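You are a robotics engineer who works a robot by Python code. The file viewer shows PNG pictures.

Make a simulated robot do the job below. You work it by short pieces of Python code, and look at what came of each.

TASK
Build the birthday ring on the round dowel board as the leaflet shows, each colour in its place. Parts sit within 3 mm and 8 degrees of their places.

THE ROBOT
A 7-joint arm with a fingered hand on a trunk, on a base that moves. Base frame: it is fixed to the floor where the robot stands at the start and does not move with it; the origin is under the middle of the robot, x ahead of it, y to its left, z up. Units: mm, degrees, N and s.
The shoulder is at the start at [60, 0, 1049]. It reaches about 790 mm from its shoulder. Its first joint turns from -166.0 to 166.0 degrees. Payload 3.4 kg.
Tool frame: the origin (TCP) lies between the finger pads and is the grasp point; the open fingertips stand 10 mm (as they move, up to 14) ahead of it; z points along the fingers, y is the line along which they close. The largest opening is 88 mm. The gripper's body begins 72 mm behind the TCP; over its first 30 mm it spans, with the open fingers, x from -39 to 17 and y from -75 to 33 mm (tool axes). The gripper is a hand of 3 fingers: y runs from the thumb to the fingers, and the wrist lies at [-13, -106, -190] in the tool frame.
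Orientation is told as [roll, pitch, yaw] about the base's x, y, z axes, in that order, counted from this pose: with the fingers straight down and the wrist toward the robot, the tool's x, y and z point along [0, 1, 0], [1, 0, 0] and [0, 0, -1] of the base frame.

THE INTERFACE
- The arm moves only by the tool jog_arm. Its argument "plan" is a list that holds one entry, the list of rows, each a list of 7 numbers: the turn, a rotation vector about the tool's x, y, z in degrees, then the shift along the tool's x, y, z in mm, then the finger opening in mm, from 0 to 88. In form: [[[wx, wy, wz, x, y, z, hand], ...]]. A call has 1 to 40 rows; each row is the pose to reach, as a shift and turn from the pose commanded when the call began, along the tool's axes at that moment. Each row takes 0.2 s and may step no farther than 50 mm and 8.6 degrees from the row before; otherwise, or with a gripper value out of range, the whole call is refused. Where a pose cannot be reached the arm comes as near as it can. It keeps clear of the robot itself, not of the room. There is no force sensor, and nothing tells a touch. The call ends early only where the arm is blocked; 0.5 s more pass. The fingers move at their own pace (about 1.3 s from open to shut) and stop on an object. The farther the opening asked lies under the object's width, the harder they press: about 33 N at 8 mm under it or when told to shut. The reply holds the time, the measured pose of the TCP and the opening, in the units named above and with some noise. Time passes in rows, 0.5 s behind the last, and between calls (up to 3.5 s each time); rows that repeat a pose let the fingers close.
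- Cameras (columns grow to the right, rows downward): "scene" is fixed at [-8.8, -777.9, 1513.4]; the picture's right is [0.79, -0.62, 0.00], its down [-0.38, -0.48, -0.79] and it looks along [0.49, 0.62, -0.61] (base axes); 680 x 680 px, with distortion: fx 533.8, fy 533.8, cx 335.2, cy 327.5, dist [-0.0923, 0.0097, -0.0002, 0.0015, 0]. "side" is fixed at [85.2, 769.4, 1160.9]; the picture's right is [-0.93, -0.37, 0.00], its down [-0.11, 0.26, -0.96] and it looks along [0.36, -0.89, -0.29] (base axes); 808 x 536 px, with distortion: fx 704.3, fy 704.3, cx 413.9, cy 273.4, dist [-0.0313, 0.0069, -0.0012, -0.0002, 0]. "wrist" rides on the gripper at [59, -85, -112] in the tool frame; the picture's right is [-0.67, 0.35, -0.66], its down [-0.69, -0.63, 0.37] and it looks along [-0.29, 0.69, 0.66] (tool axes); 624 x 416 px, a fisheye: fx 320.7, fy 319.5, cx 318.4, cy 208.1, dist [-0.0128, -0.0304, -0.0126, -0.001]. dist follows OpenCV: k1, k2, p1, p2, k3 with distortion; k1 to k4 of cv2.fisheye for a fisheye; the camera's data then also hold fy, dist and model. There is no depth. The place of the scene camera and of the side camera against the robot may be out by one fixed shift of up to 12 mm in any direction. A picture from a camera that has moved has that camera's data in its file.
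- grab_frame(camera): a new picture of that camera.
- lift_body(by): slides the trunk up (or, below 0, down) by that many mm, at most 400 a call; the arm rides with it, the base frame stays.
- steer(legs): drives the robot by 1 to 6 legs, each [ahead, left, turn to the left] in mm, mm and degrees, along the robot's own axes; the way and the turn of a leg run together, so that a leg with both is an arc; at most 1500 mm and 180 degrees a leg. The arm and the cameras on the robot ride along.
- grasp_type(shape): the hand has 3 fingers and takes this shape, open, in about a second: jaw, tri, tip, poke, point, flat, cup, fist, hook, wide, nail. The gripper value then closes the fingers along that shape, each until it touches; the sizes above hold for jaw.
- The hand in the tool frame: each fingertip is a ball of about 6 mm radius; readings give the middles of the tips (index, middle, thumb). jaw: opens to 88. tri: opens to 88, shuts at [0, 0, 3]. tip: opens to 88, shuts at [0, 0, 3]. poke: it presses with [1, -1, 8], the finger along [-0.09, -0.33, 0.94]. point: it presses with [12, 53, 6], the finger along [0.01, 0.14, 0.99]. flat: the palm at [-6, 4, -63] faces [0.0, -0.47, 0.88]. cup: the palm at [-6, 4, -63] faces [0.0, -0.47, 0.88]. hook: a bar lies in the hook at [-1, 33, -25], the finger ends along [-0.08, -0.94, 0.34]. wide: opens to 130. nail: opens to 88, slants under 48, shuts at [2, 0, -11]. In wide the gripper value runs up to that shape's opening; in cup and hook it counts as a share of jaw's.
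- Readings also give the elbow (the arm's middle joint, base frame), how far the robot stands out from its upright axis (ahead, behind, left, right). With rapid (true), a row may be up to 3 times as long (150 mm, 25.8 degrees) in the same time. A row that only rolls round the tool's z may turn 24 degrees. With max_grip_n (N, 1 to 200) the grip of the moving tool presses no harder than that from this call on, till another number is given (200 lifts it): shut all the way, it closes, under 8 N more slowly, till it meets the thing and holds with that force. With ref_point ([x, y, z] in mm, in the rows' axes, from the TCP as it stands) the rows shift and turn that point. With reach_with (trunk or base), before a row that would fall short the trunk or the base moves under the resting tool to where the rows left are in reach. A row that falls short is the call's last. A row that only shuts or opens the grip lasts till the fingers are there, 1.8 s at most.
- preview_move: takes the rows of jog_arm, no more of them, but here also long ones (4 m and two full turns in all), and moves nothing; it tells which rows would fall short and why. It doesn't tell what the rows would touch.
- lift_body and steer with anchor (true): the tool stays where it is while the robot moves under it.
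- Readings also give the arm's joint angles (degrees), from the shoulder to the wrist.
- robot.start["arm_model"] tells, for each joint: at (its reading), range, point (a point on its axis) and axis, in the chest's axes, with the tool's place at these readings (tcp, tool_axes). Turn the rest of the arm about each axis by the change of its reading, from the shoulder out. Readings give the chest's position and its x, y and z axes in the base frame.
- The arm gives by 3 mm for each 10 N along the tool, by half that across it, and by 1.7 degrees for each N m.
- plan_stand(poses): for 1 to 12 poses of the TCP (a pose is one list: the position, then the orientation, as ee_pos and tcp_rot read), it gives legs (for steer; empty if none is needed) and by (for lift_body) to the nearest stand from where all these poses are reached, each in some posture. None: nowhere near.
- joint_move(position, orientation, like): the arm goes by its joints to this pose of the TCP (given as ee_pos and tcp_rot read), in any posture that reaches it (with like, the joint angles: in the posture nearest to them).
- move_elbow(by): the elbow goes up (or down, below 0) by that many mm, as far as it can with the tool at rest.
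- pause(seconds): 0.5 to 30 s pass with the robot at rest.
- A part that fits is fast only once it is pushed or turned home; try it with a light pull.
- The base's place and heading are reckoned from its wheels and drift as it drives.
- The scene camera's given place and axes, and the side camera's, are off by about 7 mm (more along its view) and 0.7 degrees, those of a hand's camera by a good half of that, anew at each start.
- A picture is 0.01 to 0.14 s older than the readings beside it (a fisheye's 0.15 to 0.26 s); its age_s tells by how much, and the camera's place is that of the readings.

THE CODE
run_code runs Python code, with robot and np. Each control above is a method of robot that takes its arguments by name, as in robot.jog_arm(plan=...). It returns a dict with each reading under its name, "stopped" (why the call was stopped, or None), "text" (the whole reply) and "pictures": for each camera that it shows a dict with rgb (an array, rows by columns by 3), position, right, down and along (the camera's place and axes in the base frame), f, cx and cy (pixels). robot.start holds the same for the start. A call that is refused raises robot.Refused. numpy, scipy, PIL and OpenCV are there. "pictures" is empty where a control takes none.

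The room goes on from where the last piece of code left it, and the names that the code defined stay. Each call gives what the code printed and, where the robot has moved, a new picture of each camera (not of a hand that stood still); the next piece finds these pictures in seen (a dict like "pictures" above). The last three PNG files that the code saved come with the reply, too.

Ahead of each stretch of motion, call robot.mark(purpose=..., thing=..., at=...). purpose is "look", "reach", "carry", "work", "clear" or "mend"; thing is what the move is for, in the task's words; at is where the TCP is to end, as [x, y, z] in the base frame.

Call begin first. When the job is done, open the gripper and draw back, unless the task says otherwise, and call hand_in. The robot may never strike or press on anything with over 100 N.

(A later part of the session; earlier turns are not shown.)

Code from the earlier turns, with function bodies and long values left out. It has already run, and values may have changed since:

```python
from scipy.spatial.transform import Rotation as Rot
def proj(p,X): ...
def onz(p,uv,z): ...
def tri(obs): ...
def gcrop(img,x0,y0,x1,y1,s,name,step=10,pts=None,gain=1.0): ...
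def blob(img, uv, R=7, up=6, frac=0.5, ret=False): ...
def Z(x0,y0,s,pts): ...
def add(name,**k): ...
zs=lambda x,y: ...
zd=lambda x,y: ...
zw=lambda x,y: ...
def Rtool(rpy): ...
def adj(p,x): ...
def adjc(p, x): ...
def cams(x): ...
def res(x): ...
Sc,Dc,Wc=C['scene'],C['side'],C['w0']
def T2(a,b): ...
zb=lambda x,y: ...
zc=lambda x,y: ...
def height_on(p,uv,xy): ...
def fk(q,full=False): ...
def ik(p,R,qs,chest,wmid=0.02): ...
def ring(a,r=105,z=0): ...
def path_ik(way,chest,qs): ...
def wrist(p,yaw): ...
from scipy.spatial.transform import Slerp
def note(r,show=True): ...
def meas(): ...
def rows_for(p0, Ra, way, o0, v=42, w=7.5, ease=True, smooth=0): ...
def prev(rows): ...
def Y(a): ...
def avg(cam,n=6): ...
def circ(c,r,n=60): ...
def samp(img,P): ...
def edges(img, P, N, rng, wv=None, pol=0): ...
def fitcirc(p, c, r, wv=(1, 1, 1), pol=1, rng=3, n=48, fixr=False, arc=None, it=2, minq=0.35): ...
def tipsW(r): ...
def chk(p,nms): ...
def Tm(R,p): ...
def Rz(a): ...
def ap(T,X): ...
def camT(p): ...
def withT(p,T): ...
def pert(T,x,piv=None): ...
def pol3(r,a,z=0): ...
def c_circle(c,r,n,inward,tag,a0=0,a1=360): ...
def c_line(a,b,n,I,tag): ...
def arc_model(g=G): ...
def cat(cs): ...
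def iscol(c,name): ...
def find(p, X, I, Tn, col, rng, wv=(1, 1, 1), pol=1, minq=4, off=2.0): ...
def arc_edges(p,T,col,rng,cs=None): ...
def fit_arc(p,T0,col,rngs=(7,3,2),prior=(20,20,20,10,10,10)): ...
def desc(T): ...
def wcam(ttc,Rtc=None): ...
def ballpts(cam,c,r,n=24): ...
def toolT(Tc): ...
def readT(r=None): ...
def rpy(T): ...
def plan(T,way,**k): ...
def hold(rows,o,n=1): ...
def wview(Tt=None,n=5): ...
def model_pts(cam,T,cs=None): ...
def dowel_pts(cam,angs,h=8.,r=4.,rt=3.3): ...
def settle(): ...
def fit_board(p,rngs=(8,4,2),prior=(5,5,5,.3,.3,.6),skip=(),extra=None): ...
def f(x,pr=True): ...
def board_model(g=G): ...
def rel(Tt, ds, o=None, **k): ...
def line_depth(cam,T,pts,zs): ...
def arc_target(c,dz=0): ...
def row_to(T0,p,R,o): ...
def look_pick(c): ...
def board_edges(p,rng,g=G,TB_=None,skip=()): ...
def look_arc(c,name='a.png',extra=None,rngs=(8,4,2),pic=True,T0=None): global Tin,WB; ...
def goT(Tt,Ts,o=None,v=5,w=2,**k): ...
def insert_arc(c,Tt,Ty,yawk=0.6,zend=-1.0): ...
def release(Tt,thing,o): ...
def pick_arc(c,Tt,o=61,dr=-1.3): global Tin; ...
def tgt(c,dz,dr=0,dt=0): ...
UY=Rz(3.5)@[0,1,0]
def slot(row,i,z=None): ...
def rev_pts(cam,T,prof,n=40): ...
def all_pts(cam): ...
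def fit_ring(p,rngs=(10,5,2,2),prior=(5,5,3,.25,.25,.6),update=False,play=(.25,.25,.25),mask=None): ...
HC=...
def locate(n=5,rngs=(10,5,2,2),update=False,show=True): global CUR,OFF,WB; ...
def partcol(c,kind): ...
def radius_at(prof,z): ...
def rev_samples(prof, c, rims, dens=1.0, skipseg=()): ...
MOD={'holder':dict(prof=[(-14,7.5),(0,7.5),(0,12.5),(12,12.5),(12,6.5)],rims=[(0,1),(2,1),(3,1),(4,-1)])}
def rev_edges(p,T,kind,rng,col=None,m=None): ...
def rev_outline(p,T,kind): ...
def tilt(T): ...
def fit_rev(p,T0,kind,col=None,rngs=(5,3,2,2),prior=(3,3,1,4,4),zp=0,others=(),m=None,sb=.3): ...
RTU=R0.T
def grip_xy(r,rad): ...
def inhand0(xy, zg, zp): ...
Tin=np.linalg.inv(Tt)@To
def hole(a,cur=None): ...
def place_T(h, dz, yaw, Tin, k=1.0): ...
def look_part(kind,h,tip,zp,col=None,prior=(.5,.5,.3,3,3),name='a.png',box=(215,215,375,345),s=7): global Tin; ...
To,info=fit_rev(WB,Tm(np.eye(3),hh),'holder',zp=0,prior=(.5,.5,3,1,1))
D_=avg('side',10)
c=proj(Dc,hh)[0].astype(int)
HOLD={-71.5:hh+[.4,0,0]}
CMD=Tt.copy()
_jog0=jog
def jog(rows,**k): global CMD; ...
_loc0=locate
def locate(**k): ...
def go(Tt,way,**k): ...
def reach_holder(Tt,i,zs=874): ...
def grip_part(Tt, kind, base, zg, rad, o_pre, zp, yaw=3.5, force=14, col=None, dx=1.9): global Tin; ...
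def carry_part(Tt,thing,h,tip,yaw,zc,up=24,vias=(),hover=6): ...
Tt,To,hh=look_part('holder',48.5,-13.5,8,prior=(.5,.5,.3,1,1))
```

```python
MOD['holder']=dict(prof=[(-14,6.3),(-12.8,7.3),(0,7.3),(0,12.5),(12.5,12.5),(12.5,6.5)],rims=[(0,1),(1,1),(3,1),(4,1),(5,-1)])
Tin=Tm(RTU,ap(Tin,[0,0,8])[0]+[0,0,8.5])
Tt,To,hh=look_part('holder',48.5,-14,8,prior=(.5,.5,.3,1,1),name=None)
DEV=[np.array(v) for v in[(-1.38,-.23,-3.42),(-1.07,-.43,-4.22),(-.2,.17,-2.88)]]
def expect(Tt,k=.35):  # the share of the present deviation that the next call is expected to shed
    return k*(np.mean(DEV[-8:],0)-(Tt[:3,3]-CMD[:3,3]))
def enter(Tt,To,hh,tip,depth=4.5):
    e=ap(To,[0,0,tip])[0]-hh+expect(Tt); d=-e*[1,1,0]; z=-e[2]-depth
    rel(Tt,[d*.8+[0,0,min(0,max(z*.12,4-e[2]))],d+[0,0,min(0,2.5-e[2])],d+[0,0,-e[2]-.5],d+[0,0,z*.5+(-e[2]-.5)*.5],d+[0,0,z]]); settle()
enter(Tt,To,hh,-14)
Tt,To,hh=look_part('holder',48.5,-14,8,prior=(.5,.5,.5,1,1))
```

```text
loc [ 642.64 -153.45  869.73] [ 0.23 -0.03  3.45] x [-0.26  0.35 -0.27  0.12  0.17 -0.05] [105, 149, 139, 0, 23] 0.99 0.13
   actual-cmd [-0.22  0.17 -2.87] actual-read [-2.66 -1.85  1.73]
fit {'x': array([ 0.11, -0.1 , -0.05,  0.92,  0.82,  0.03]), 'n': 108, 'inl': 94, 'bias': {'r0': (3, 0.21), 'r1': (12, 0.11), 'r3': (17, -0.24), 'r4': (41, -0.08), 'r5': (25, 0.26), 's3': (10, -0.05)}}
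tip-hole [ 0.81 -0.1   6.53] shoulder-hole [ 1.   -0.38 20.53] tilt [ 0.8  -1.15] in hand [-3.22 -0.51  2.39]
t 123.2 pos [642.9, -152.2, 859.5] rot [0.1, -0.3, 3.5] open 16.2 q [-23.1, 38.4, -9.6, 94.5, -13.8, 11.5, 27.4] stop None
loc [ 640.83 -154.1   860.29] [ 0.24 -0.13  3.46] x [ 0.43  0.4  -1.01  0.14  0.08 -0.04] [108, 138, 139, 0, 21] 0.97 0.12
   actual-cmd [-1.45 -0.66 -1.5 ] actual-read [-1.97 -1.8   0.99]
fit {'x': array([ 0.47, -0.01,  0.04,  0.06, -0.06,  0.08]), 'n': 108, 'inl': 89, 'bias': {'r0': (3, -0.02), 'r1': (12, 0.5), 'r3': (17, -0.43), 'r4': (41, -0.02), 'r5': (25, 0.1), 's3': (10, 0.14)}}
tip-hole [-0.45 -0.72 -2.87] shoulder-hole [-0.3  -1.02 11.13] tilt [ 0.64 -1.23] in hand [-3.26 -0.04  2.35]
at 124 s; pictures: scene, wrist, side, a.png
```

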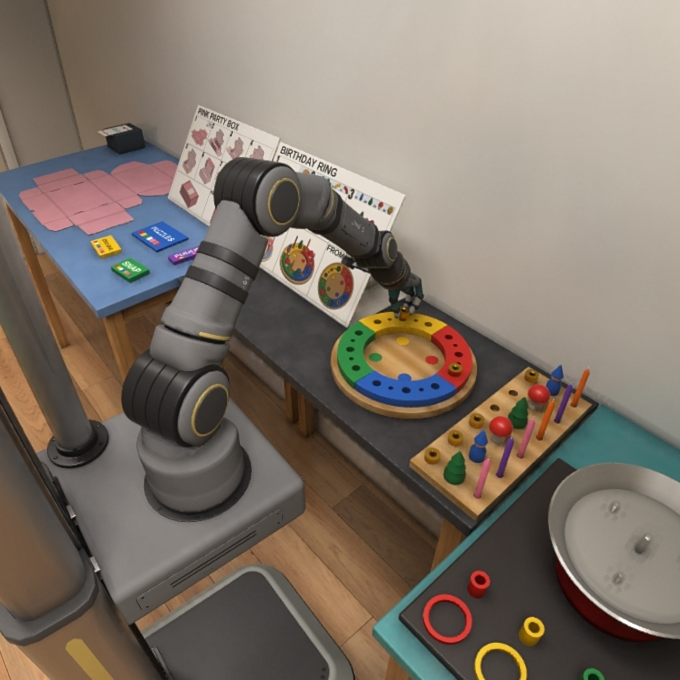

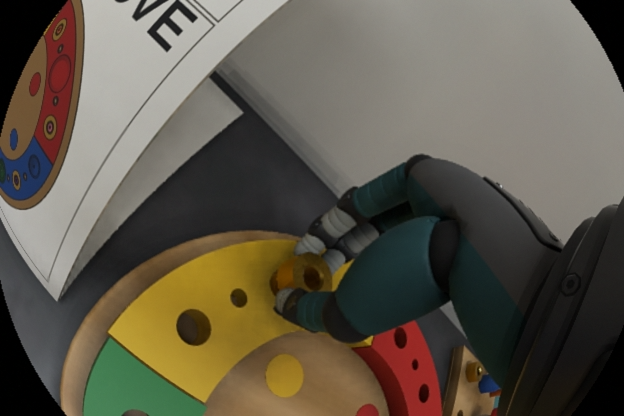

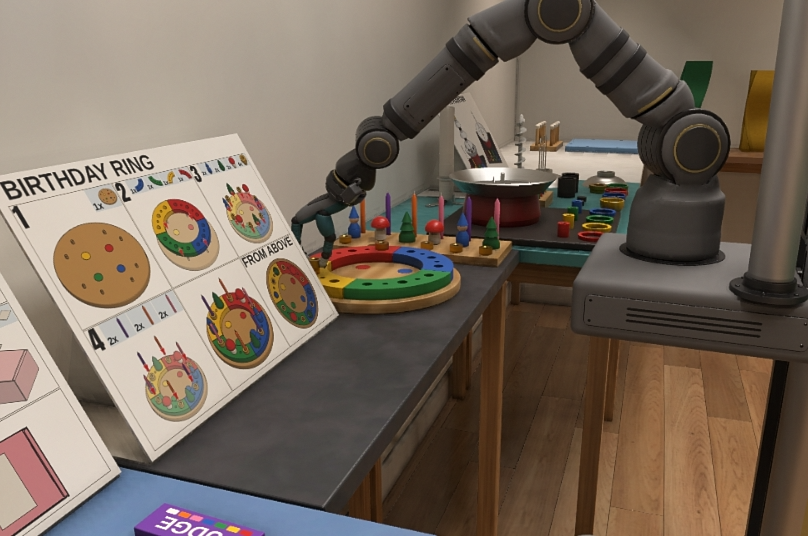

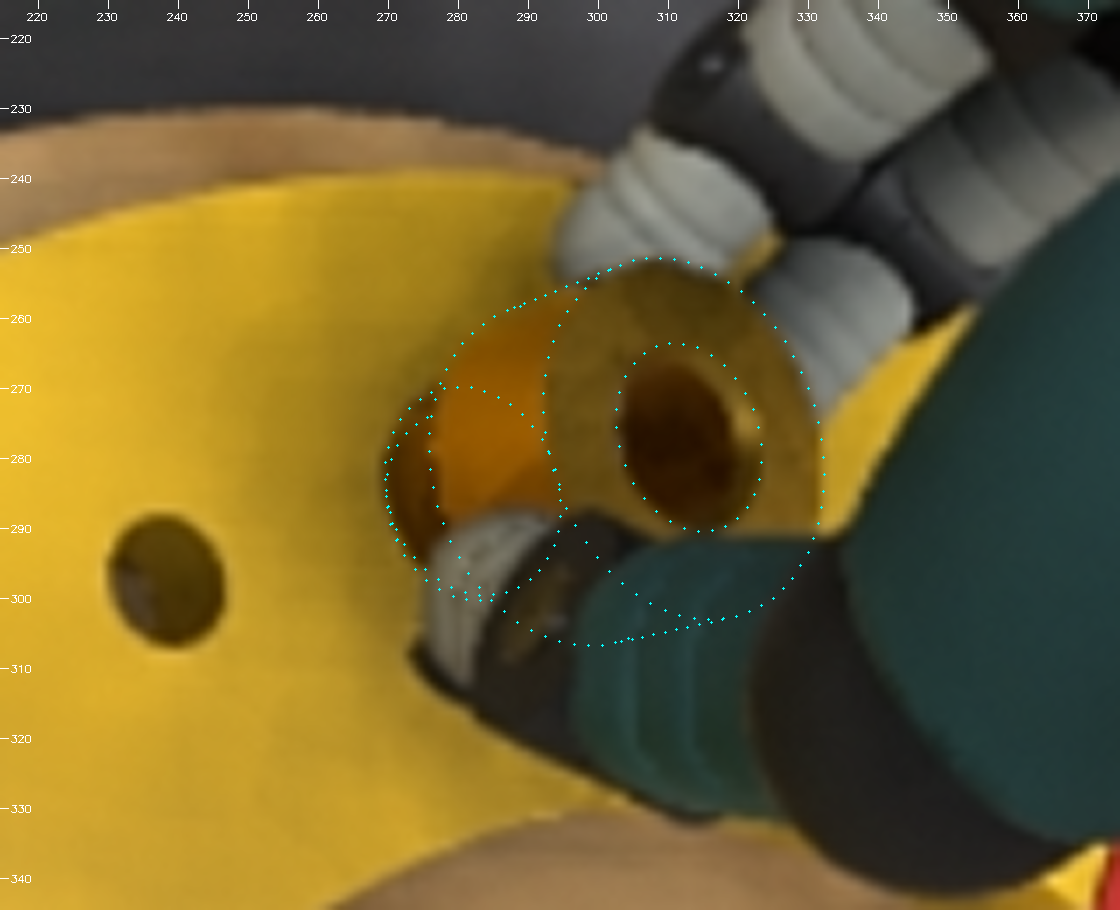

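```python
def seat(Tt,To,hh,extra=0.5,tip=-14):
    e=ap(To,[0,0,tip/2])[0]-hh; d=-e*[1,1,0]*.8; z=-(To[2,3]-hh[2])-extra+(-expect(Tt)[2])
    n=max(3,int(abs(z)/3.2)); f=np.r_[np.linspace(0,.9,n+1)[1:],1,1]
    rel(Tt,[d+[0,0,z*k] for k in f])
def let_go(Tt,thing,o):
    release(Tt,thing,o)
seat(Tt,To,hh)
Tt,To,hh=look_part('holder',48.5,-14,8,prior=(.5,.5,.6,1,1),name=None)
if To[2,3]-hh[2]<2.5:
    let_go(Tt,'candle holder',42); Tt=locate()
    To,info=fit_rev(WB,Tm(np.eye(3),hh),'holder',zp=0,prior=(.5,.5,3,1,1)); print('seated',To[:3,3]-hh,tilt(To),info['n'],info['inl']); HOLD[48.5]=np.r_[To[:2,3],hh[2]]
    Tt=reach_holder(Tt,5,zs=876)
```

```text
t 124.8 pos [642.7, -151.4, 847.5] rot [0.1, -0.2, 3.5] open 17.7 q [-23.6, 40.0, -10.2, 94.4, -13.7, 10.2, 27.9] stop None
loc [ 640.57 -153.17  850.15] [ 0.21 -0.06  3.5 ] x [0.27 0.43 0.65 0.11 0.15 0.  ] [103, 123, 146, 0, 12] 0.98 0.12
   actual-cmd [-1.99 -0.4  -0.71] actual-read [-2.13 -1.77  2.65]
fit {'x': array([-0.15, -0.09, -0.11, -0.55,  0.19,  0.03]), 'n': 107, 'inl': 97, 'bias': {'r0': (2, 0.54), 'r1': (11, 0.15), 'r3': (18, -0.21), 'r4': (41, 0.03), 'r5': (25, -0.02), 's3': (10, -0.03)}}
tip-hole [ -0.24   0.33 -13.11] shoulder-hole [-0.02  0.17  0.88] tilt [ 0.91 -0.64] in hand [-3.34 -0.19  2.46]
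t 126.6 pos [642.3, -151.0, 845.8] rot [0.2, -0.1, 3.4] open 35.8 q [-23.5, 40.1, -10.1, 94.3, -13.7, 10.2, 27.9] stop None
loc [ 640.74 -153.89  848.66] [0.2  0.05 3.46] x [ 0.84 -0.69  0.86 -0.01  0.15  0.06] [104, 129, 141, 0, 12] 0.98 0.12
   actual-cmd [-1.82 -1.12 -2.2 ] actual-read [-1.56 -2.89  2.86]
seated [-0.12 -0.29 -0.11] [ 0.67 -0.13] 125 86
t 130.3 pos [729.1, -417.5, 839.1] rot [0.1, -0.1, 3.6] open 42.8 q [28.1, 61.1, 22.0, 60.7, -8.7, 25.7, -19.1] stop None
loc [ 726.16 -419.57  841.41] [ 0.01 -0.06  3.35] x [-0.54  0.13  0.31 -0.09  0.04 -0.25] [52, 0, 74, 0, 0] 0.98 0.1
   actual-cmd [-0.74  0.33 -2.55] actual-read [-2.94 -2.07  2.31]
(array([ 725.83, -423.21,  832.  ]), np.float64(12.520608877863587), 0.16363543958539173, 0.8541666666666666)
at 131 s; pictures: scene, wrist, side
```

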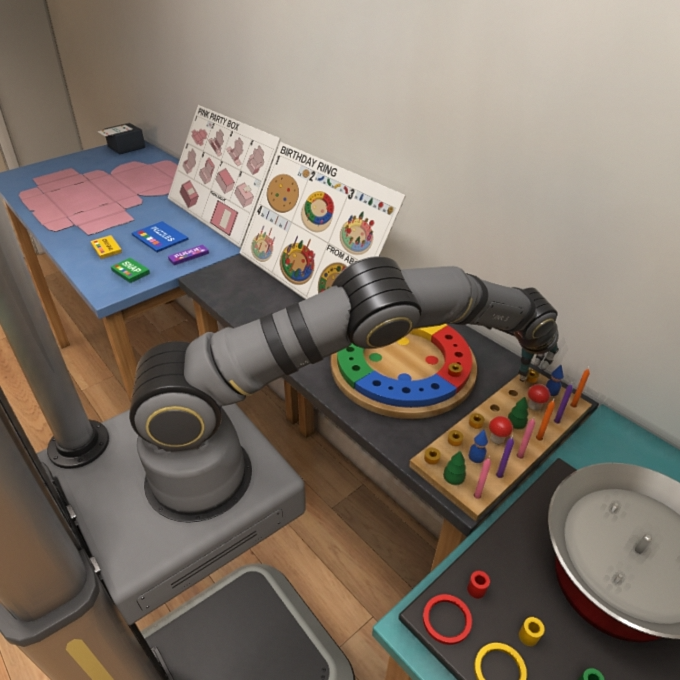

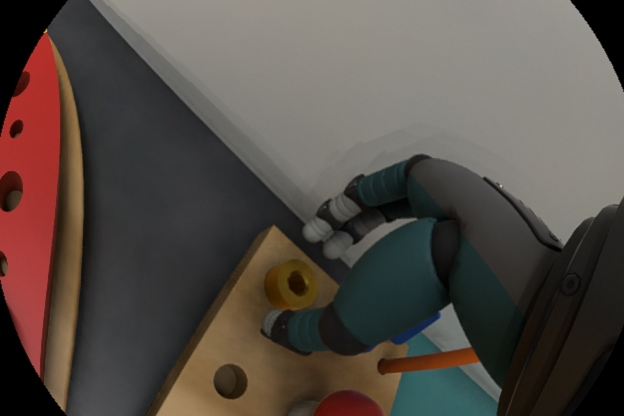

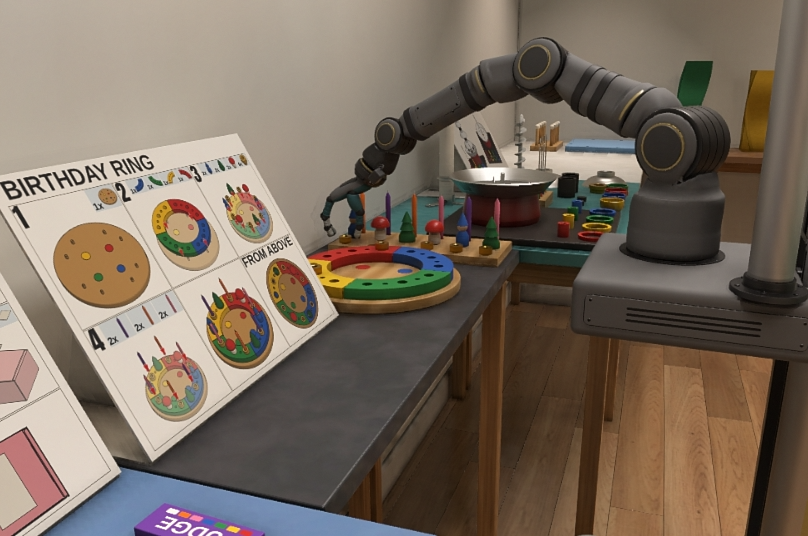

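```python
def dev(Tt): DEV.append(Tt[:3,3]-CMD[:3,3])
def best(Tt,k=.6): return Tm(Tt[:3,:3],Tt[:3,3]+expect(Tt,k))
def holder_in(Tt,i,a,yaw=3.5,vias=()):
    dev(Tt)
    Tt=grip_part(best(Tt,.35),'holder',HC[i]-[0,0,12.5],830.8,12.5,38,8); dev(Tt)
    carry_part(best(Tt),'candle holder',hole(a),-14,yaw,881,vias=vias,hover=5.5)
    Tt,To,hh=look_part('holder',a,-14,8,prior=(.6,.6,.3,1,1),name='a.png',s=4); dev(Tt)
    enter(Tt,To,hh,-14)
    return look_part('holder',a,-14,8,prior=(.5,.5,.5,1,1),name='b.png',s=4)
def holder_done(Tt,To,hh,a):
    seat(Tt,To,hh)
    Tt,To,hh=look_part('holder',a,-14,8,prior=(.5,.5,.6,1,1),name=None)
    assert To[2,3]-hh[2]<2.8,'not down'
    let_go(Tt,'candle holder',42); Tt=locate()
    To,info=fit_rev(WB,Tm(np.eye(3),hh),'holder',zp=0,prior=(.5,.5,3,1,1)); print('seated',To[:3,3]-hh,tilt(To),info['n'],info['inl']); HOLD[a]=np.r_[To[:2,3],hh[2]]
    return best(Tt)
Tt,To,hh=holder_in(Tt,5,-11.5)
```

```text
t 133.1 pos [727.6, -417.4, 829.4] rot [0.1, -0.1, 3.6] open 18.1 q [28.3, 62.0, 22.0, 61.0, -8.7, 24.6, -19.5] stop None
loc [ 725.28 -420.83  832.18] [ 0.11 -0.12  3.5 ] x [ 0.08 -1.23  0.78  0.01 -0.02 -0.1 ] [50, 0, 64, 0, 0] 0.95 0.1
   actual-cmd [-1.22  0.71 -1.42] actual-read [-2.32 -3.43  2.78]
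grip [[6.4, 13.0, 3.7], [-9.1, 14.9, 3.2], [0.1, -16.0, 1.7]] [-1.35 -0.02] fit [-0.04 -1.53  0.04 -0.5   0.34  0.09] 105 93 in hand [-2.87 -0.16  4.64] vs base [-0.56 -0.54  0.03]
t 135.7 pos [675.4, -249.1, 866.4] rot [-0.3, 0.1, 3.4] open 15.2 q [1.2, 40.0, 5.0, 89.3, -11.0, 14.1, 8.6] stop None
loc [ 672.84 -252.35  868.46] [-0.16  0.3   3.58] x [-0.06 -0.85  0.16  0.13  0.21  0.18] [74, 202, 124, 0, 0] 0.98 0.09
   actual-cmd [-2.06  0.71 -4.07] actual-read [-2.46 -3.05  2.16]
fit {'x': array([ 0.28, -0.87,  0.11, -0.78,  0.43,  0.09]), 'n': 81, 'inl': 67, 'bias': {'r1': (2, -0.32), 'r3': (15, -0.25), 'r4': (33, 0.04), 'r5': (21, 0.03), 's3': (10, 0.03)}}
tip-hole [-0.99 -0.84  3.15] shoulder-hole [-0.73 -0.49 17.14] tilt [1.06 1.46] in hand [-3.75  0.07  4.53]
t 137.5 pos [676.2, -248.2, 859.5] rot [-0.3, 0.2, 3.4] open 16.2 q [0.7, 41.3, 4.5, 88.7, -11.1, 13.5, 8.9] stop None
loc [ 674.45 -250.9   860.78] [-0.17  0.36  3.56] x [ 0.75 -0.6  -0.82  0.12  0.27  0.16] [69, 195, 108, 0, 0] 0.97 0.1
   actual-cmd [-1.13  1.16 -3.76] actual-read [-1.65 -2.8   1.18]
fit {'x': array([ 0.13, -0.51,  0.18,  0.18,  0.39,  0.07]), 'n': 83, 'inl': 72, 'bias': {'r1': (2, -0.65), 'r3': (15, -0.17), 'r4': (33, -0.06), 'r5': (23, 0.13), 's3': (10, 0.13)}}
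tip-hole [ 0.58  0.1  -4.34] shoulder-hole [0.94 0.41 9.65] tilt [1.5  1.29] in hand [-4.27  0.17  4.35]
at 138 s; pictures: scene, wrist, side, a.png, b.png
```

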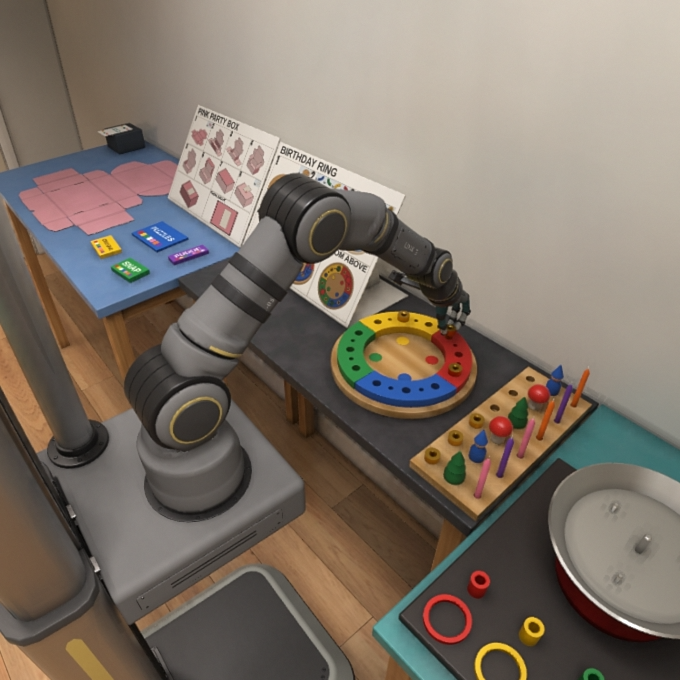

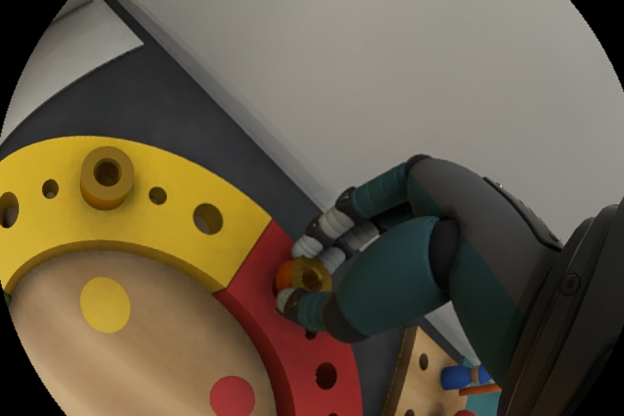

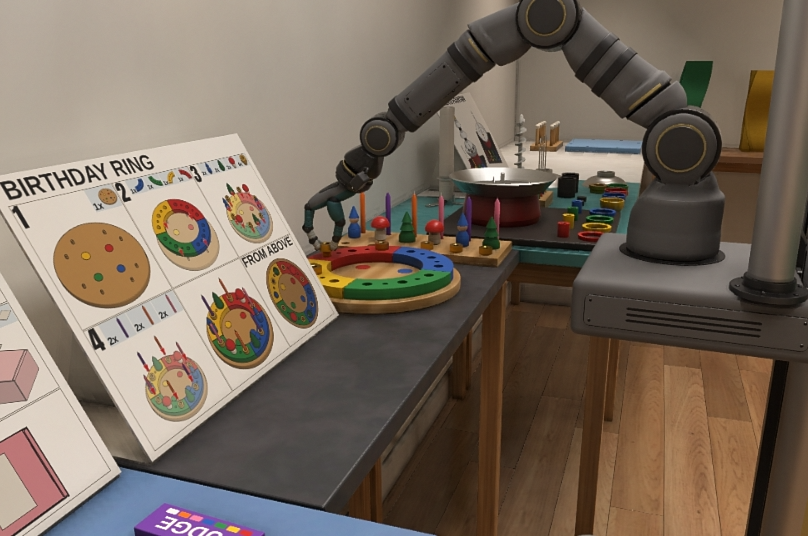

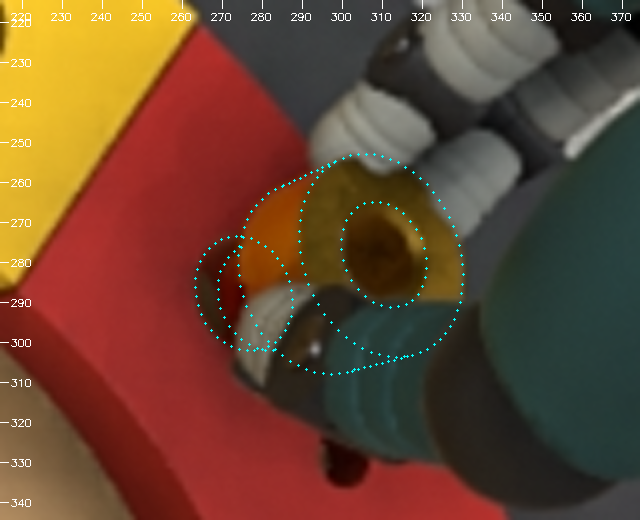

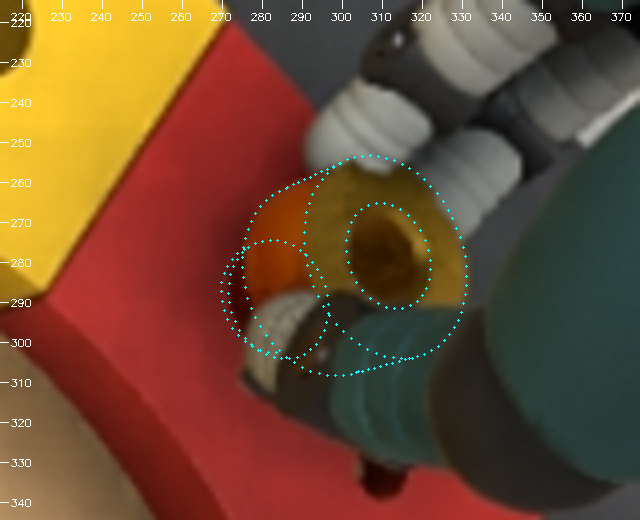

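```python
def holder_in(Tt,i,a,yaw=3.5,vias=()):
    dev(Tt)
    Tt=grip_part(best(Tt,.5),'holder',HC[i]-[0,0,12.5],830.2,12.5,38,8); dev(Tt)
    carry_part(best(Tt),'candle holder',hole(a),-14,yaw,882,vias=vias,hover=6.5)
    Tt,To,hh=look_part('holder',a,-14,8,prior=(.6,.6,.3,1,1),name='a.png',s=4); dev(Tt)
    enter(Tt,To,hh,-14)
    return look_part('holder',a,-14,8,prior=(.5,.5,.5,1,1),name='b.png',s=4)
Tt=holder_done(Tt,To,hh,-11.5)
Tt=reach_holder(Tt,2,zs=878)
Tt,To,hh=holder_in(Tt,2,108.5)
```

```text
t 139.2 pos [676.5, -250.1, 848.4] rot [-0.3, 0.1, 3.4] open 15.4 q [0.6, 42.3, 4.2, 89.0, -11.2, 12.0, 9.0] stop None
loc [ 673.91 -251.8   852.26] [-0.15  0.25  3.55] x [-0.19  0.5   1.86  0.14  0.16  0.15] [67, 191, 94, 0, 0] 0.99 0.09
   actual-cmd [-1.11  0.49 -1.89] actual-read [-2.59 -1.7   3.86]
fit {'x': array([-0.08,  0.28, -0.36,  0.35,  0.21,  0.02]), 'n': 60, 'inl': 50, 'bias': {'r4': (33, -0.07), 'r5': (22, 0.02), 's3': (5, 0.37)}}
tip-hole [  0.01  -0.61 -13.23] shoulder-hole [ 0.4  -0.39  0.77] tilt [1.61 0.92] in hand [-3.98  0.11  4.71]
t 140.7 pos [676.1, -250.0, 848.5] rot [-0.3, 0.1, 3.4] open 40.1 q [0.6, 42.3, 4.2, 89.1, -11.2, 12.0, 9.0] stop None
loc [ 673.28 -252.05  850.99] [-0.15  0.27  3.57] x [-0.42  0.15  0.49  0.13  0.18  0.17] [69, 191, 86, 0, 0] 0.98 0.1
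   actual-cmd [-1.73  0.23 -3.16] actual-read [-2.82 -2.05  2.49]
seated [-0.27 -0.16 -0.55] [-0.05  0.12] 121 111
t 143.1 pos [557.0, -429.3, 840.9] rot [-0.2, -0.2, 3.3] open 39.8 q [58.5, 35.7, 37.7, 114.0, -9.9, 4.5, -25.5] stop None
loc [ 554.54 -432.77  841.84] [-0.11 -0.18  3.38] x [-0.06 -1.27 -1.16  0.19  0.03  0.08] [128, 0, 150, 157, 0] 0.97 0.13
   actual-cmd [-2.29 -1.07 -2.31] actual-read [-2.46 -3.47  0.84]
(array([ 555.32, -433.27,  832.  ]), np.float64(12.409558203154662), 0.1847131418257322, 0.7291666666666666)
t 145.7 pos [557.4, -430.1, 828.4] rot [-0.3, -0.2, 3.3] open 15.7 q [56.9, 37.4, 36.0, 113.8, -10.3, 2.7, -25.6] stop None
loc [ 555.26 -432.06  830.03] [-0.13 -0.24  3.37] x [ 0.26  0.24 -0.37  0.17 -0.03  0.07] [124, 0, 125, 154, 0] 0.97 0.15
   actual-cmd [-1.72 -1.21 -2.82] actual-read [-2.14 -1.96  1.63]
grip [[4.5, 11.1, 3.5], [-9.6, 13.1, 2.4], [0.2, -17.2, 3.2]] [-2.55 -1.7 ] fit [ 0.28  0.84 -0.22 -0.24  0.52  0.1 ] 110 99 in hand [-1.73 -1.38  2.75] vs base [-1.35 -0.65 -0.22]
t 148.9 pos [539.5, -132.2, 869.4] rot [-0.1, 0.0, 3.8] open 14.4 q [-54.0, 25.5, -34.0, 119.0, -1.6, 5.0, 25.5] stop None
loc [ 538.44 -134.67  871.22] [-0.06  0.12  3.76] x [ 1.54 -0.27 -0.08  0.03  0.12 -0.04] [144, 78, 113, 38, 127] 0.92 0.16
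   actual-cmd [-2.08 -0.44 -2.37] actual-read [-0.86 -2.47  1.92]
fit {'x': array([ 0.03, -1.43,  0.12,  0.09,  0.6 ,  0.1 ]), 'n': 74, 'inl': 63, 'bias': {'r3': (4, -0.28), 'r4': (40, -0.03), 'r5': (24, 0.1), 's3': (6, -0.09)}}
tip-hole [-1.57 -1.66  7.81] shoulder-hole [-1.26 -1.61 21.8 ] tilt [1.23 0.22] in hand [-3.16 -1.44  2.62]
t 151.3 pos [541.9, -129.7, 856.9] rot [-0.1, 0.0, 3.8] open 14.4 q [-53.0, 27.8, -32.6, 118.6, -0.9, 3.2, 25.8] stop None
loc [ 539.06 -132.5   858.02] [-0.07  0.17  3.85] x [-0.24 -0.2  -0.38  0.02  0.07  0.05] [140, 63, 92, 36, 110] 0.87 0.16
   actual-cmd [-2.76  0.14 -3.42] actual-read [-2.64 -2.4   1.62]
fit {'x': array([ 0.02, -0.24,  0.05, -0.01,  0.49,  0.04]), 'n': 69, 'inl': 55, 'bias': {'r4': (40, -0.03), 'r5': (25, 0.02), 's3': (4, -0.07)}}
tip-hole [-0.44 -0.36 -5.33] shoulder-hole [-0.   -0.3   8.67] tilt [1.77 0.24] in hand [-3.4  -1.43  2.57]
at 152 s; pictures: scene, wrist, side, a.png, b.png
```

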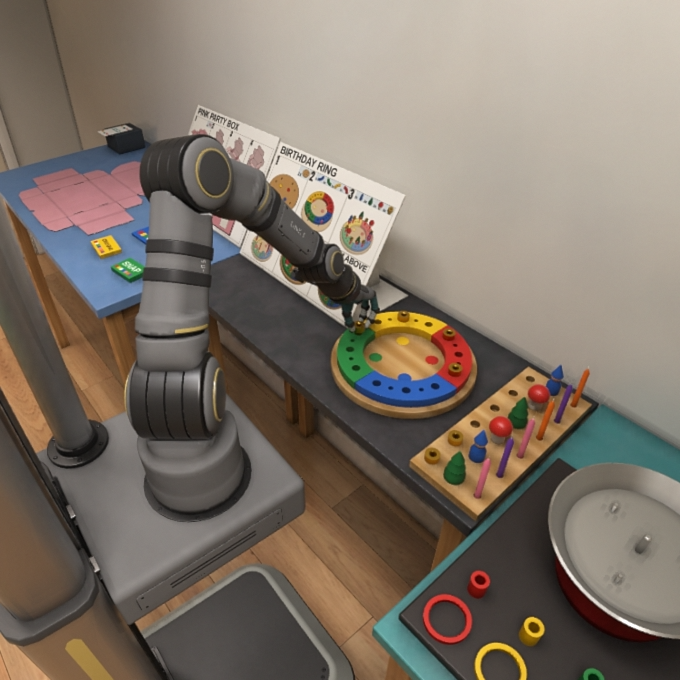

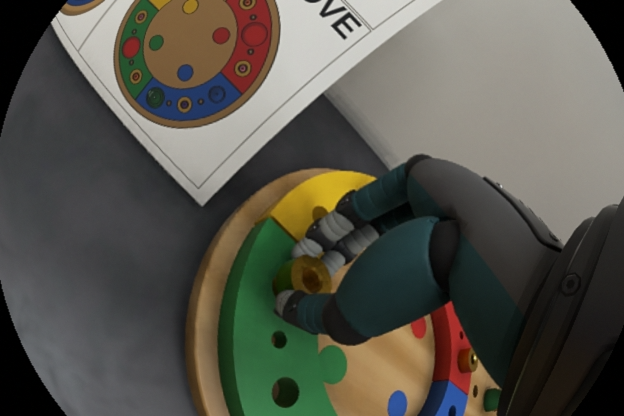

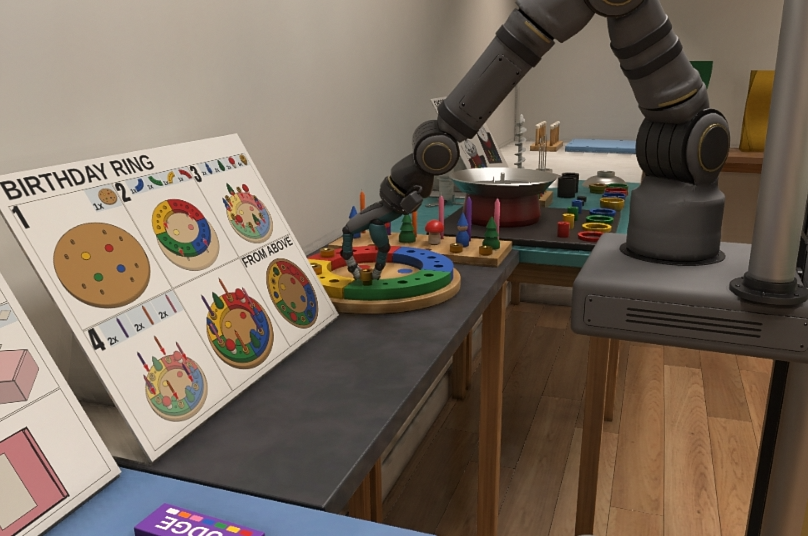

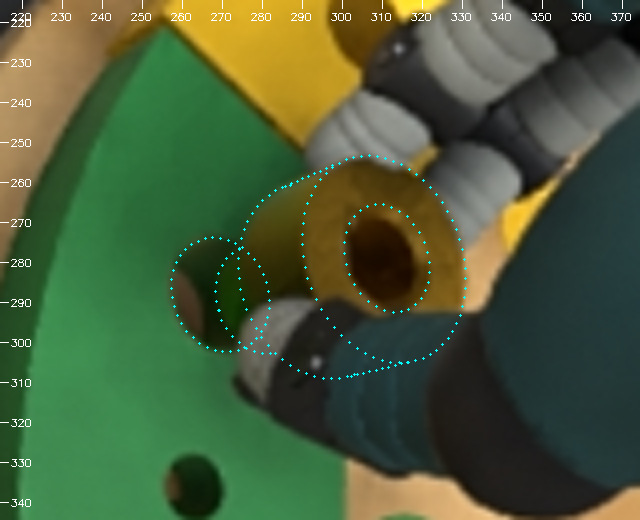

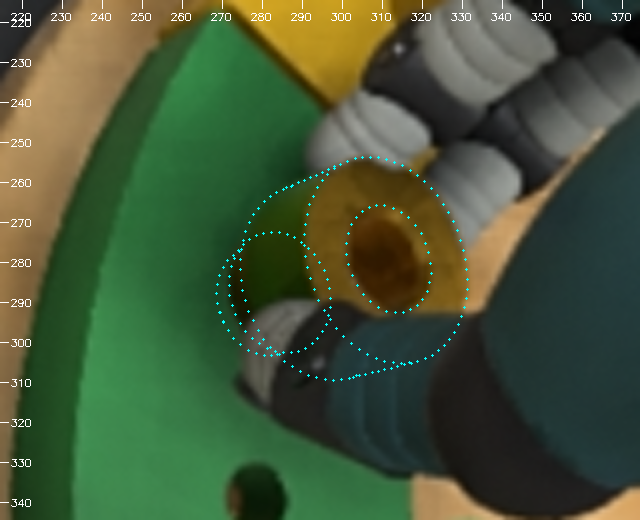

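```python
Tt=holder_done(Tt,To,hh,108.5)
Tt=reach_holder(Tt,1,zs=878)
Tt,To,hh=holder_in(Tt,1,168.5)
```

```text
t 152.9 pos [541.7, -129.7, 848.3] rot [-0.1, -0.1, 3.8] open 14.4 q [-52.2, 29.3, -31.7, 118.6, -0.6, 1.7, 26.0] stop None
loc [ 539.55 -131.96  850.  ] [-0.    0.01  3.86] x [ 0.25 -0.06 -0.3   0.09  0.12  0.06] [136, 56, 59, 36, 98] 0.88 0.16
   actual-cmd [-2.42  0.38 -2.07] actual-read [-2.15 -2.26  1.7 ]
fit {'x': array([-0.06, -0.09, -0.02, -0.2 ,  0.16,  0.04]), 'n': 70, 'inl': 60, 'bias': {'r4': (41, -0.02), 'r5': (25, -0.02), 's3': (4, 0.01)}}
tip-hole [  0.07   0.13 -13.38] shoulder-hole [0.5  0.23 0.61] tilt [1.78 0.37] in hand [-3.49 -1.49  2.59]
t 155.1 pos [540.9, -129.9, 847.3] rot [-0.1, 0.0, 3.8] open 41.9 q [-52.2, 29.4, -31.6, 118.6, -0.6, 1.7, 26.0] stop None
loc [ 539.3  -132.07  849.03] [-0.04  0.05  3.96] x [ 0.8   0.03 -0.27  0.05  0.05  0.16] [123, 68, 59, 36, 85] 0.87 0.16
   actual-cmd [-2.67  0.27 -3.04] actual-read [-1.6  -2.17  1.73]
seated [-0.4  -0.39 -0.59] [0.15 0.11] 122 107
t 159.0 pos [497.7, -432.2, 836.0] rot [0.1, 0.0, 3.3] open 41.4 q [74.9, 32.5, 47.9, 126.7, -26.9, 0.6, -13.9] stop None
loc [ 495.83 -435.25  837.86] [0.13 0.05 3.48] x [ 0.53 -0.85 -0.14  0.03  0.05  0.18] [128, 0, 118, 234, 0] 0.94 0.13
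   actual-cmd [-2.84 -0.16 -5.43] actual-read [-1.87 -3.05  1.86]
(array([ 498.56, -437.48,  832.  ]), np.float64(12.461020105868847), 0.15913901918606355, 0.9791666666666666)
t 161.7 pos [500.9, -432.5, 829.4] rot [0.1, 0.0, 3.3] open 18.8 q [72.1, 33.4, 45.1, 126.1, -26.9, -0.7, -13.9] stop None
loc [ 498.28 -435.1   830.2 ] [0.08 0.03 3.43] x [-0.22 -0.4  -1.2  -0.02  0.03  0.13] [112, 0, 109, 220, 0] 0.95 0.12
   actual-cmd [-2.37  0.34 -4.2 ] actual-read [-2.62 -2.6   0.8 ]
grip [[4.7, 13.7, 2.8], [-9.5, 15.9, 3.1], [0.3, -13.8, 2.3]] [-2.4   1.38] fit [-0.94 -0.43 -0.28 -0.37  0.34  0.1 ] 103 92 in hand [-2.77  0.42  2.99] vs base [ 0.25 -0.4  -0.29]
t 165.8 pos [469.6, -208.0, 871.6] rot [0.0, 0.0, 3.3] open 16.9 q [-49.3, 7.7, -35.4, 141.1, 42.8, -4.8, -30.8] stop None
loc [ 467.53 -210.5   872.96] [ 0.02 -0.    3.37] x [ 0.43 -0.4  -0.64  0.02 -0.    0.07] [182, 227, 29, 156, 193] 0.94 0.15
   actual-cmd [-2.4   0.61 -0.77] actual-read [-1.97 -2.6   1.36]
fit {'x': array([ 0.88, -0.89,  0.27,  0.42,  0.93,  0.06]), 'n': 67, 'inl': 57, 'bias': {'r4': (39, -0.05), 'r5': (24, 0.09), 's3': (4, 0.34)}}
tip-hole [0.91 0.01 9.45] shoulder-hole [ 1.22 -0.01 23.44] tilt [ 1.27 -0.07] in hand [-3.71  1.24  2.72]
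t 167.6 pos [469.0, -208.3, 857.6] rot [0.0, 0.0, 3.3] open 16.9 q [-35.8, 10.1, -21.8, 141.3, 30.0, -7.9, -18.1] stop None
loc [ 466.69 -210.93  858.22] [ 0.06 -0.    3.31] x [-0.11 -0.33 -0.98  0.06  0.    0.01] [168, 226, 31, 163, 177] 0.95 0.13
   actual-cmd [-2.2  -0.04 -2.32] actual-read [-2.51 -2.53  1.02]
fit {'x': array([-0.02, -0.07,  0.  , -0.08,  0.42,  0.05]), 'n': 65, 'inl': 58, 'bias': {'r4': (39, -0.06), 'r5': (23, 0.01), 's3': (3, 0.29)}}
tip-hole [-0.17 -0.65 -5.29] shoulder-hole [ 0.24 -0.65  8.7 ] tilt [ 1.69 -0.03] in hand [-3.78  1.22  2.72]
at 168 s; pictures: scene, wrist, side, a.png, b.png
```

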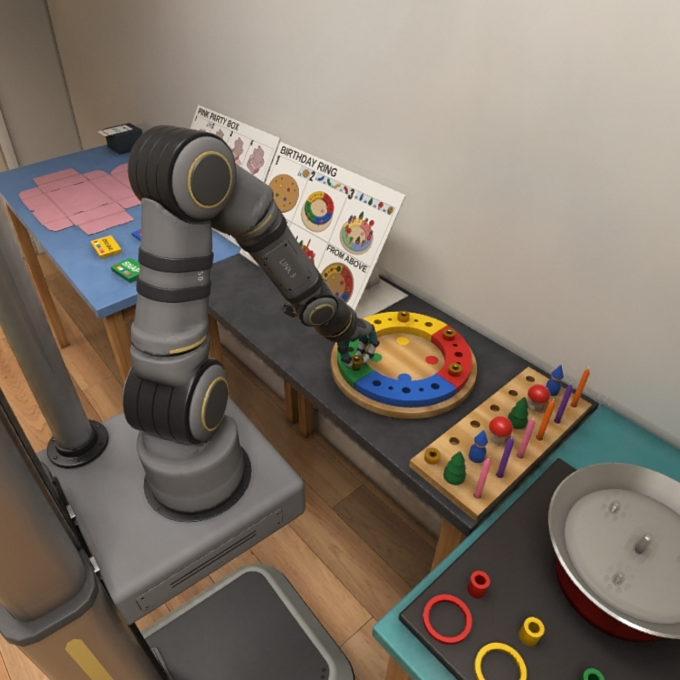

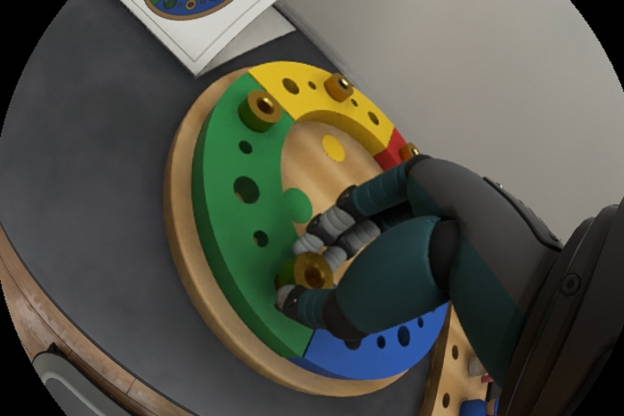

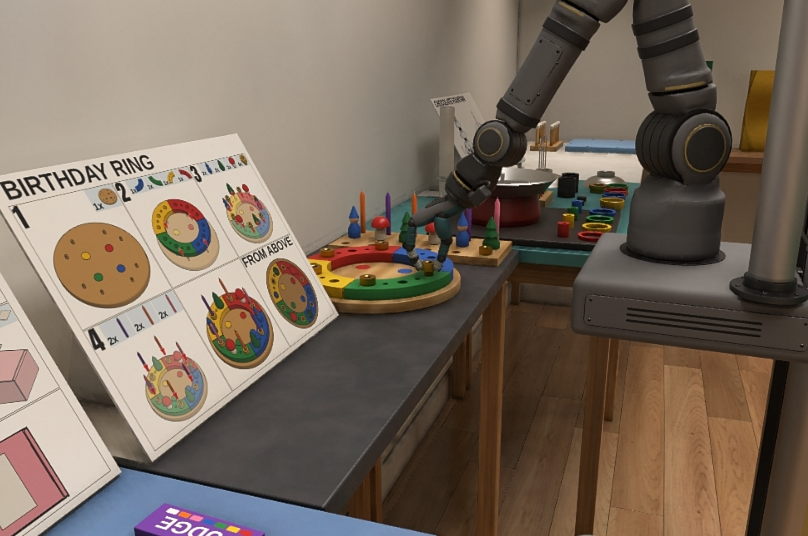

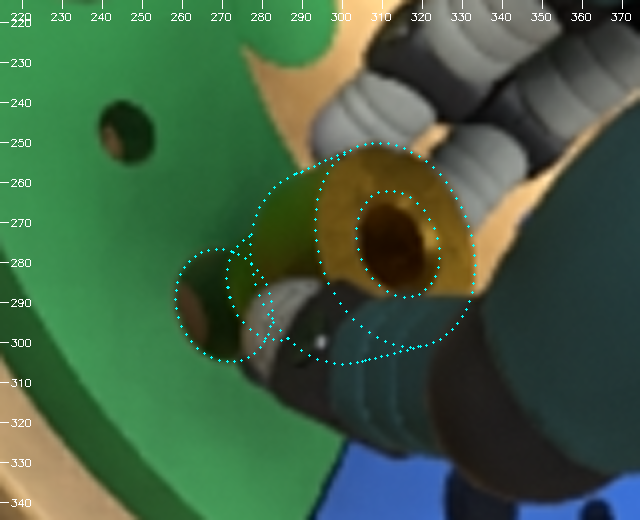

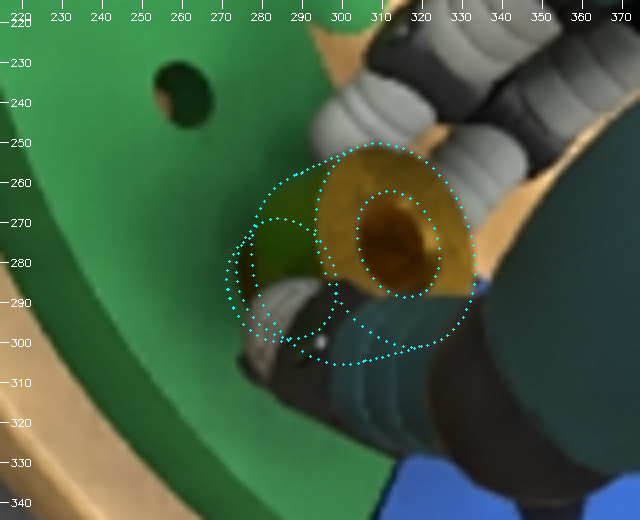

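```python
def reach_holder(Tt,i,zs=878,vias=()):
    g=HC[i]+1.8*UY; p=Tt[:3,3]; Rg=Y(3.5); q=np.array(vias[0]) if vias else g
    robot.mark(purpose='reach',thing='candle holder',at=[float(g[0]),float(g[1]),830.5])
    go(Tt,[(np.r_[p[:2],zs-6],Tt[:3,:3],42,16),(np.r_[p[:2]*.8+q[:2]*.2,zs+4],Rg,42)]+[(v,Rg,42) for v in vias]+[(np.r_[g[:2]+[3,12],zs-8],Rg,42),(np.r_[g[:2],848],Rg,42,16),(np.r_[g[:2],841],Rg,42,10)])
    settle(); Tt=locate(); o=fitcirc(WB,HC[i],12.5,wv=None,rng=4,it=3); print(o)
    if o and o[3]>.5 and abs(o[1]-12.45)<.3: HC[i]=o[0]
    return Tt
Tt=holder_done(Tt,To,hh,168.5)
Tt=reach_holder(Tt,0,vias=[(478,-320,880)])
Tt,To,hh=holder_in(Tt,0,-131.5)
```

```text
t 169.2 pos [469.5, -208.5, 848.1] rot [0.1, -0.1, 3.3] open 16.9 q [-31.2, 11.9, -17.1, 141.2, 25.1, -9.7, -13.2] stop None
loc [ 466.58 -210.77  849.51] [ 0.06 -0.04  3.33] x [-0.52 -0.07 -0.59 -0.04  0.05  0.03] [162, 222, 31, 164, 167] 0.94 0.14
   actual-cmd [-2.27 -0.37 -2.04] actual-read [-2.92 -2.27  1.41]
fit {'x': array([-0.05, -0.12, -0.02,  0.06,  0.22,  0.01]), 'n': 66, 'inl': 60, 'bias': {'r4': (38, -0.01), 'r5': (24, 0.04), 's3': (4, 0.17)}}
tip-hole [ -0.35  -0.69 -14.01] shoulder-hole [ 0.1  -0.71 -0.02] tilt [ 1.87 -0.09] in hand [-3.9   1.16  2.73]
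t 170.8 pos [470.1, -208.7, 847.3] rot [0.0, -0.2, 3.3] open 44.3 q [-31.1, 12.1, -17.0, 141.2, 25.0, -10.0, -13.1] stop None
loc [ 467.04 -210.72  848.84] [ 0.02 -0.11  3.34] x [-0.66  0.18 -0.46  0.02  0.09  0.04] [167, 222, 30, 126, 170] 0.93 0.14
   actual-cmd [-1.81 -0.33 -2.71] actual-read [-3.06 -2.02  1.54]
seated [0.15 0.04 0.12] [ 0.21 -0.09] 115 99
t 174.7 pos [443.8, -435.4, 838.7] rot [0.1, 0.1, 3.4] open 42.5 q [93.6, 30.0, 59.3, 137.1, -45.3, -0.8, -1.6] stop None
loc [ 442.01 -437.88  840.49] [ 0.07 -0.    3.65] x [ 0.61 -0.28 -0.21 -0.03 -0.1   0.25] [123, 0, 118, 247, 0] 0.93 0.12
   actual-cmd [-1.15 -0.15 -3.77] actual-read [-1.79 -2.48  1.79]
(array([ 441.43, -440.27,  832.  ]), np.float64(12.449302898043214), 0.11828073178278162, 0.8958333333333334)
t 177.5 pos [442.8, -435.3, 827.5] rot [0.1, 0.1, 3.4] open 18.5 q [88.7, 30.0, 53.7, 137.1, -44.9, -3.6, -2.1] stop None
loc [ 442.8  -438.61  829.98] [-0.05  0.    3.98] x [ 2.4  -1.11  0.48 -0.14 -0.11  0.58] [105, 0, 103, 220, 0] 0.88 0.12
   actual-cmd [-0.1  -0.37 -3.72] actual-read [-0.   -3.31  2.48]
grip [[5.1, 12.7, 3.4], [-10.1, 14.0, 2.9], [0.3, -16.2, 2.6]] [-2.5  -0.45] fit [-0.31 -0.66 -0.11  0.04 -0.08  0.07] 99 90 in hand [-3.14 -0.81  2.59] vs base [ 0.78 -1.53 -0.11]
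t 179.9 pos [505.1, -310.2, 868.9] rot [-0.1, 0.1, 3.0] open 15.5 q [31.4, 12.8, 24.7, 134.6, -26.7, -2.9, 15.9] stop None
loc [ 502.54 -312.12  870.15] [-0.06  0.06  2.99] x [-0.16  0.38 -0.75  0.04 -0.04 -0.01] [246, 209, 156, 154, 188] 0.95 0.15
   actual-cmd [-2.84 -0.52 -2.65] actual-read [-2.56 -1.82  1.25]
fit {'x': array([ 0.11, -0.54,  0.04,  0.42,  0.73,  0.12]), 'n': 64, 'inl': 53, 'bias': {'r4': (39, -0.06), 'r5': (21, 0.23), 's3': (4, -0.11)}}
tip-hole [ 0.54 -1.97  6.81] shoulder-hole [ 0.71 -2.07 20.81] tilt [ 0.7 -0.4] in hand [-3.68 -0.72  2.55]
t 181.9 pos [505.3, -307.6, 856.0] rot [-0.1, 0.0, 3.0] open 15.5 q [22.8, 14.5, 16.4, 134.8, -23.1, -5.6, 13.2] stop None
loc [ 502.21 -309.65  858.39] [-0.07  0.05  3.  ] x [-0.79  0.25  0.19  0.02  0.05 -0.  ] [243, 188, 154, 128, 184] 0.96 0.15
   actual-cmd [-2.27  0.08 -3.3 ] actual-read [-3.19 -1.95  2.19]
fit {'x': array([-0.3 ,  0.02, -0.24, -0.7 , -0.04,  0.03]), 'n': 62, 'inl': 50, 'bias': {'r4': (37, 0.04), 'r5': (20, -0.04), 's3': (5, -0.16)}}
tip-hole [-0.21  0.16 -5.19] shoulder-hole [-0.05  0.24  8.81] tilt [0.65 0.31] in hand [-3.65 -1.02  2.79]
at 182 s; pictures: scene, wrist, side, a.png, b.png
```

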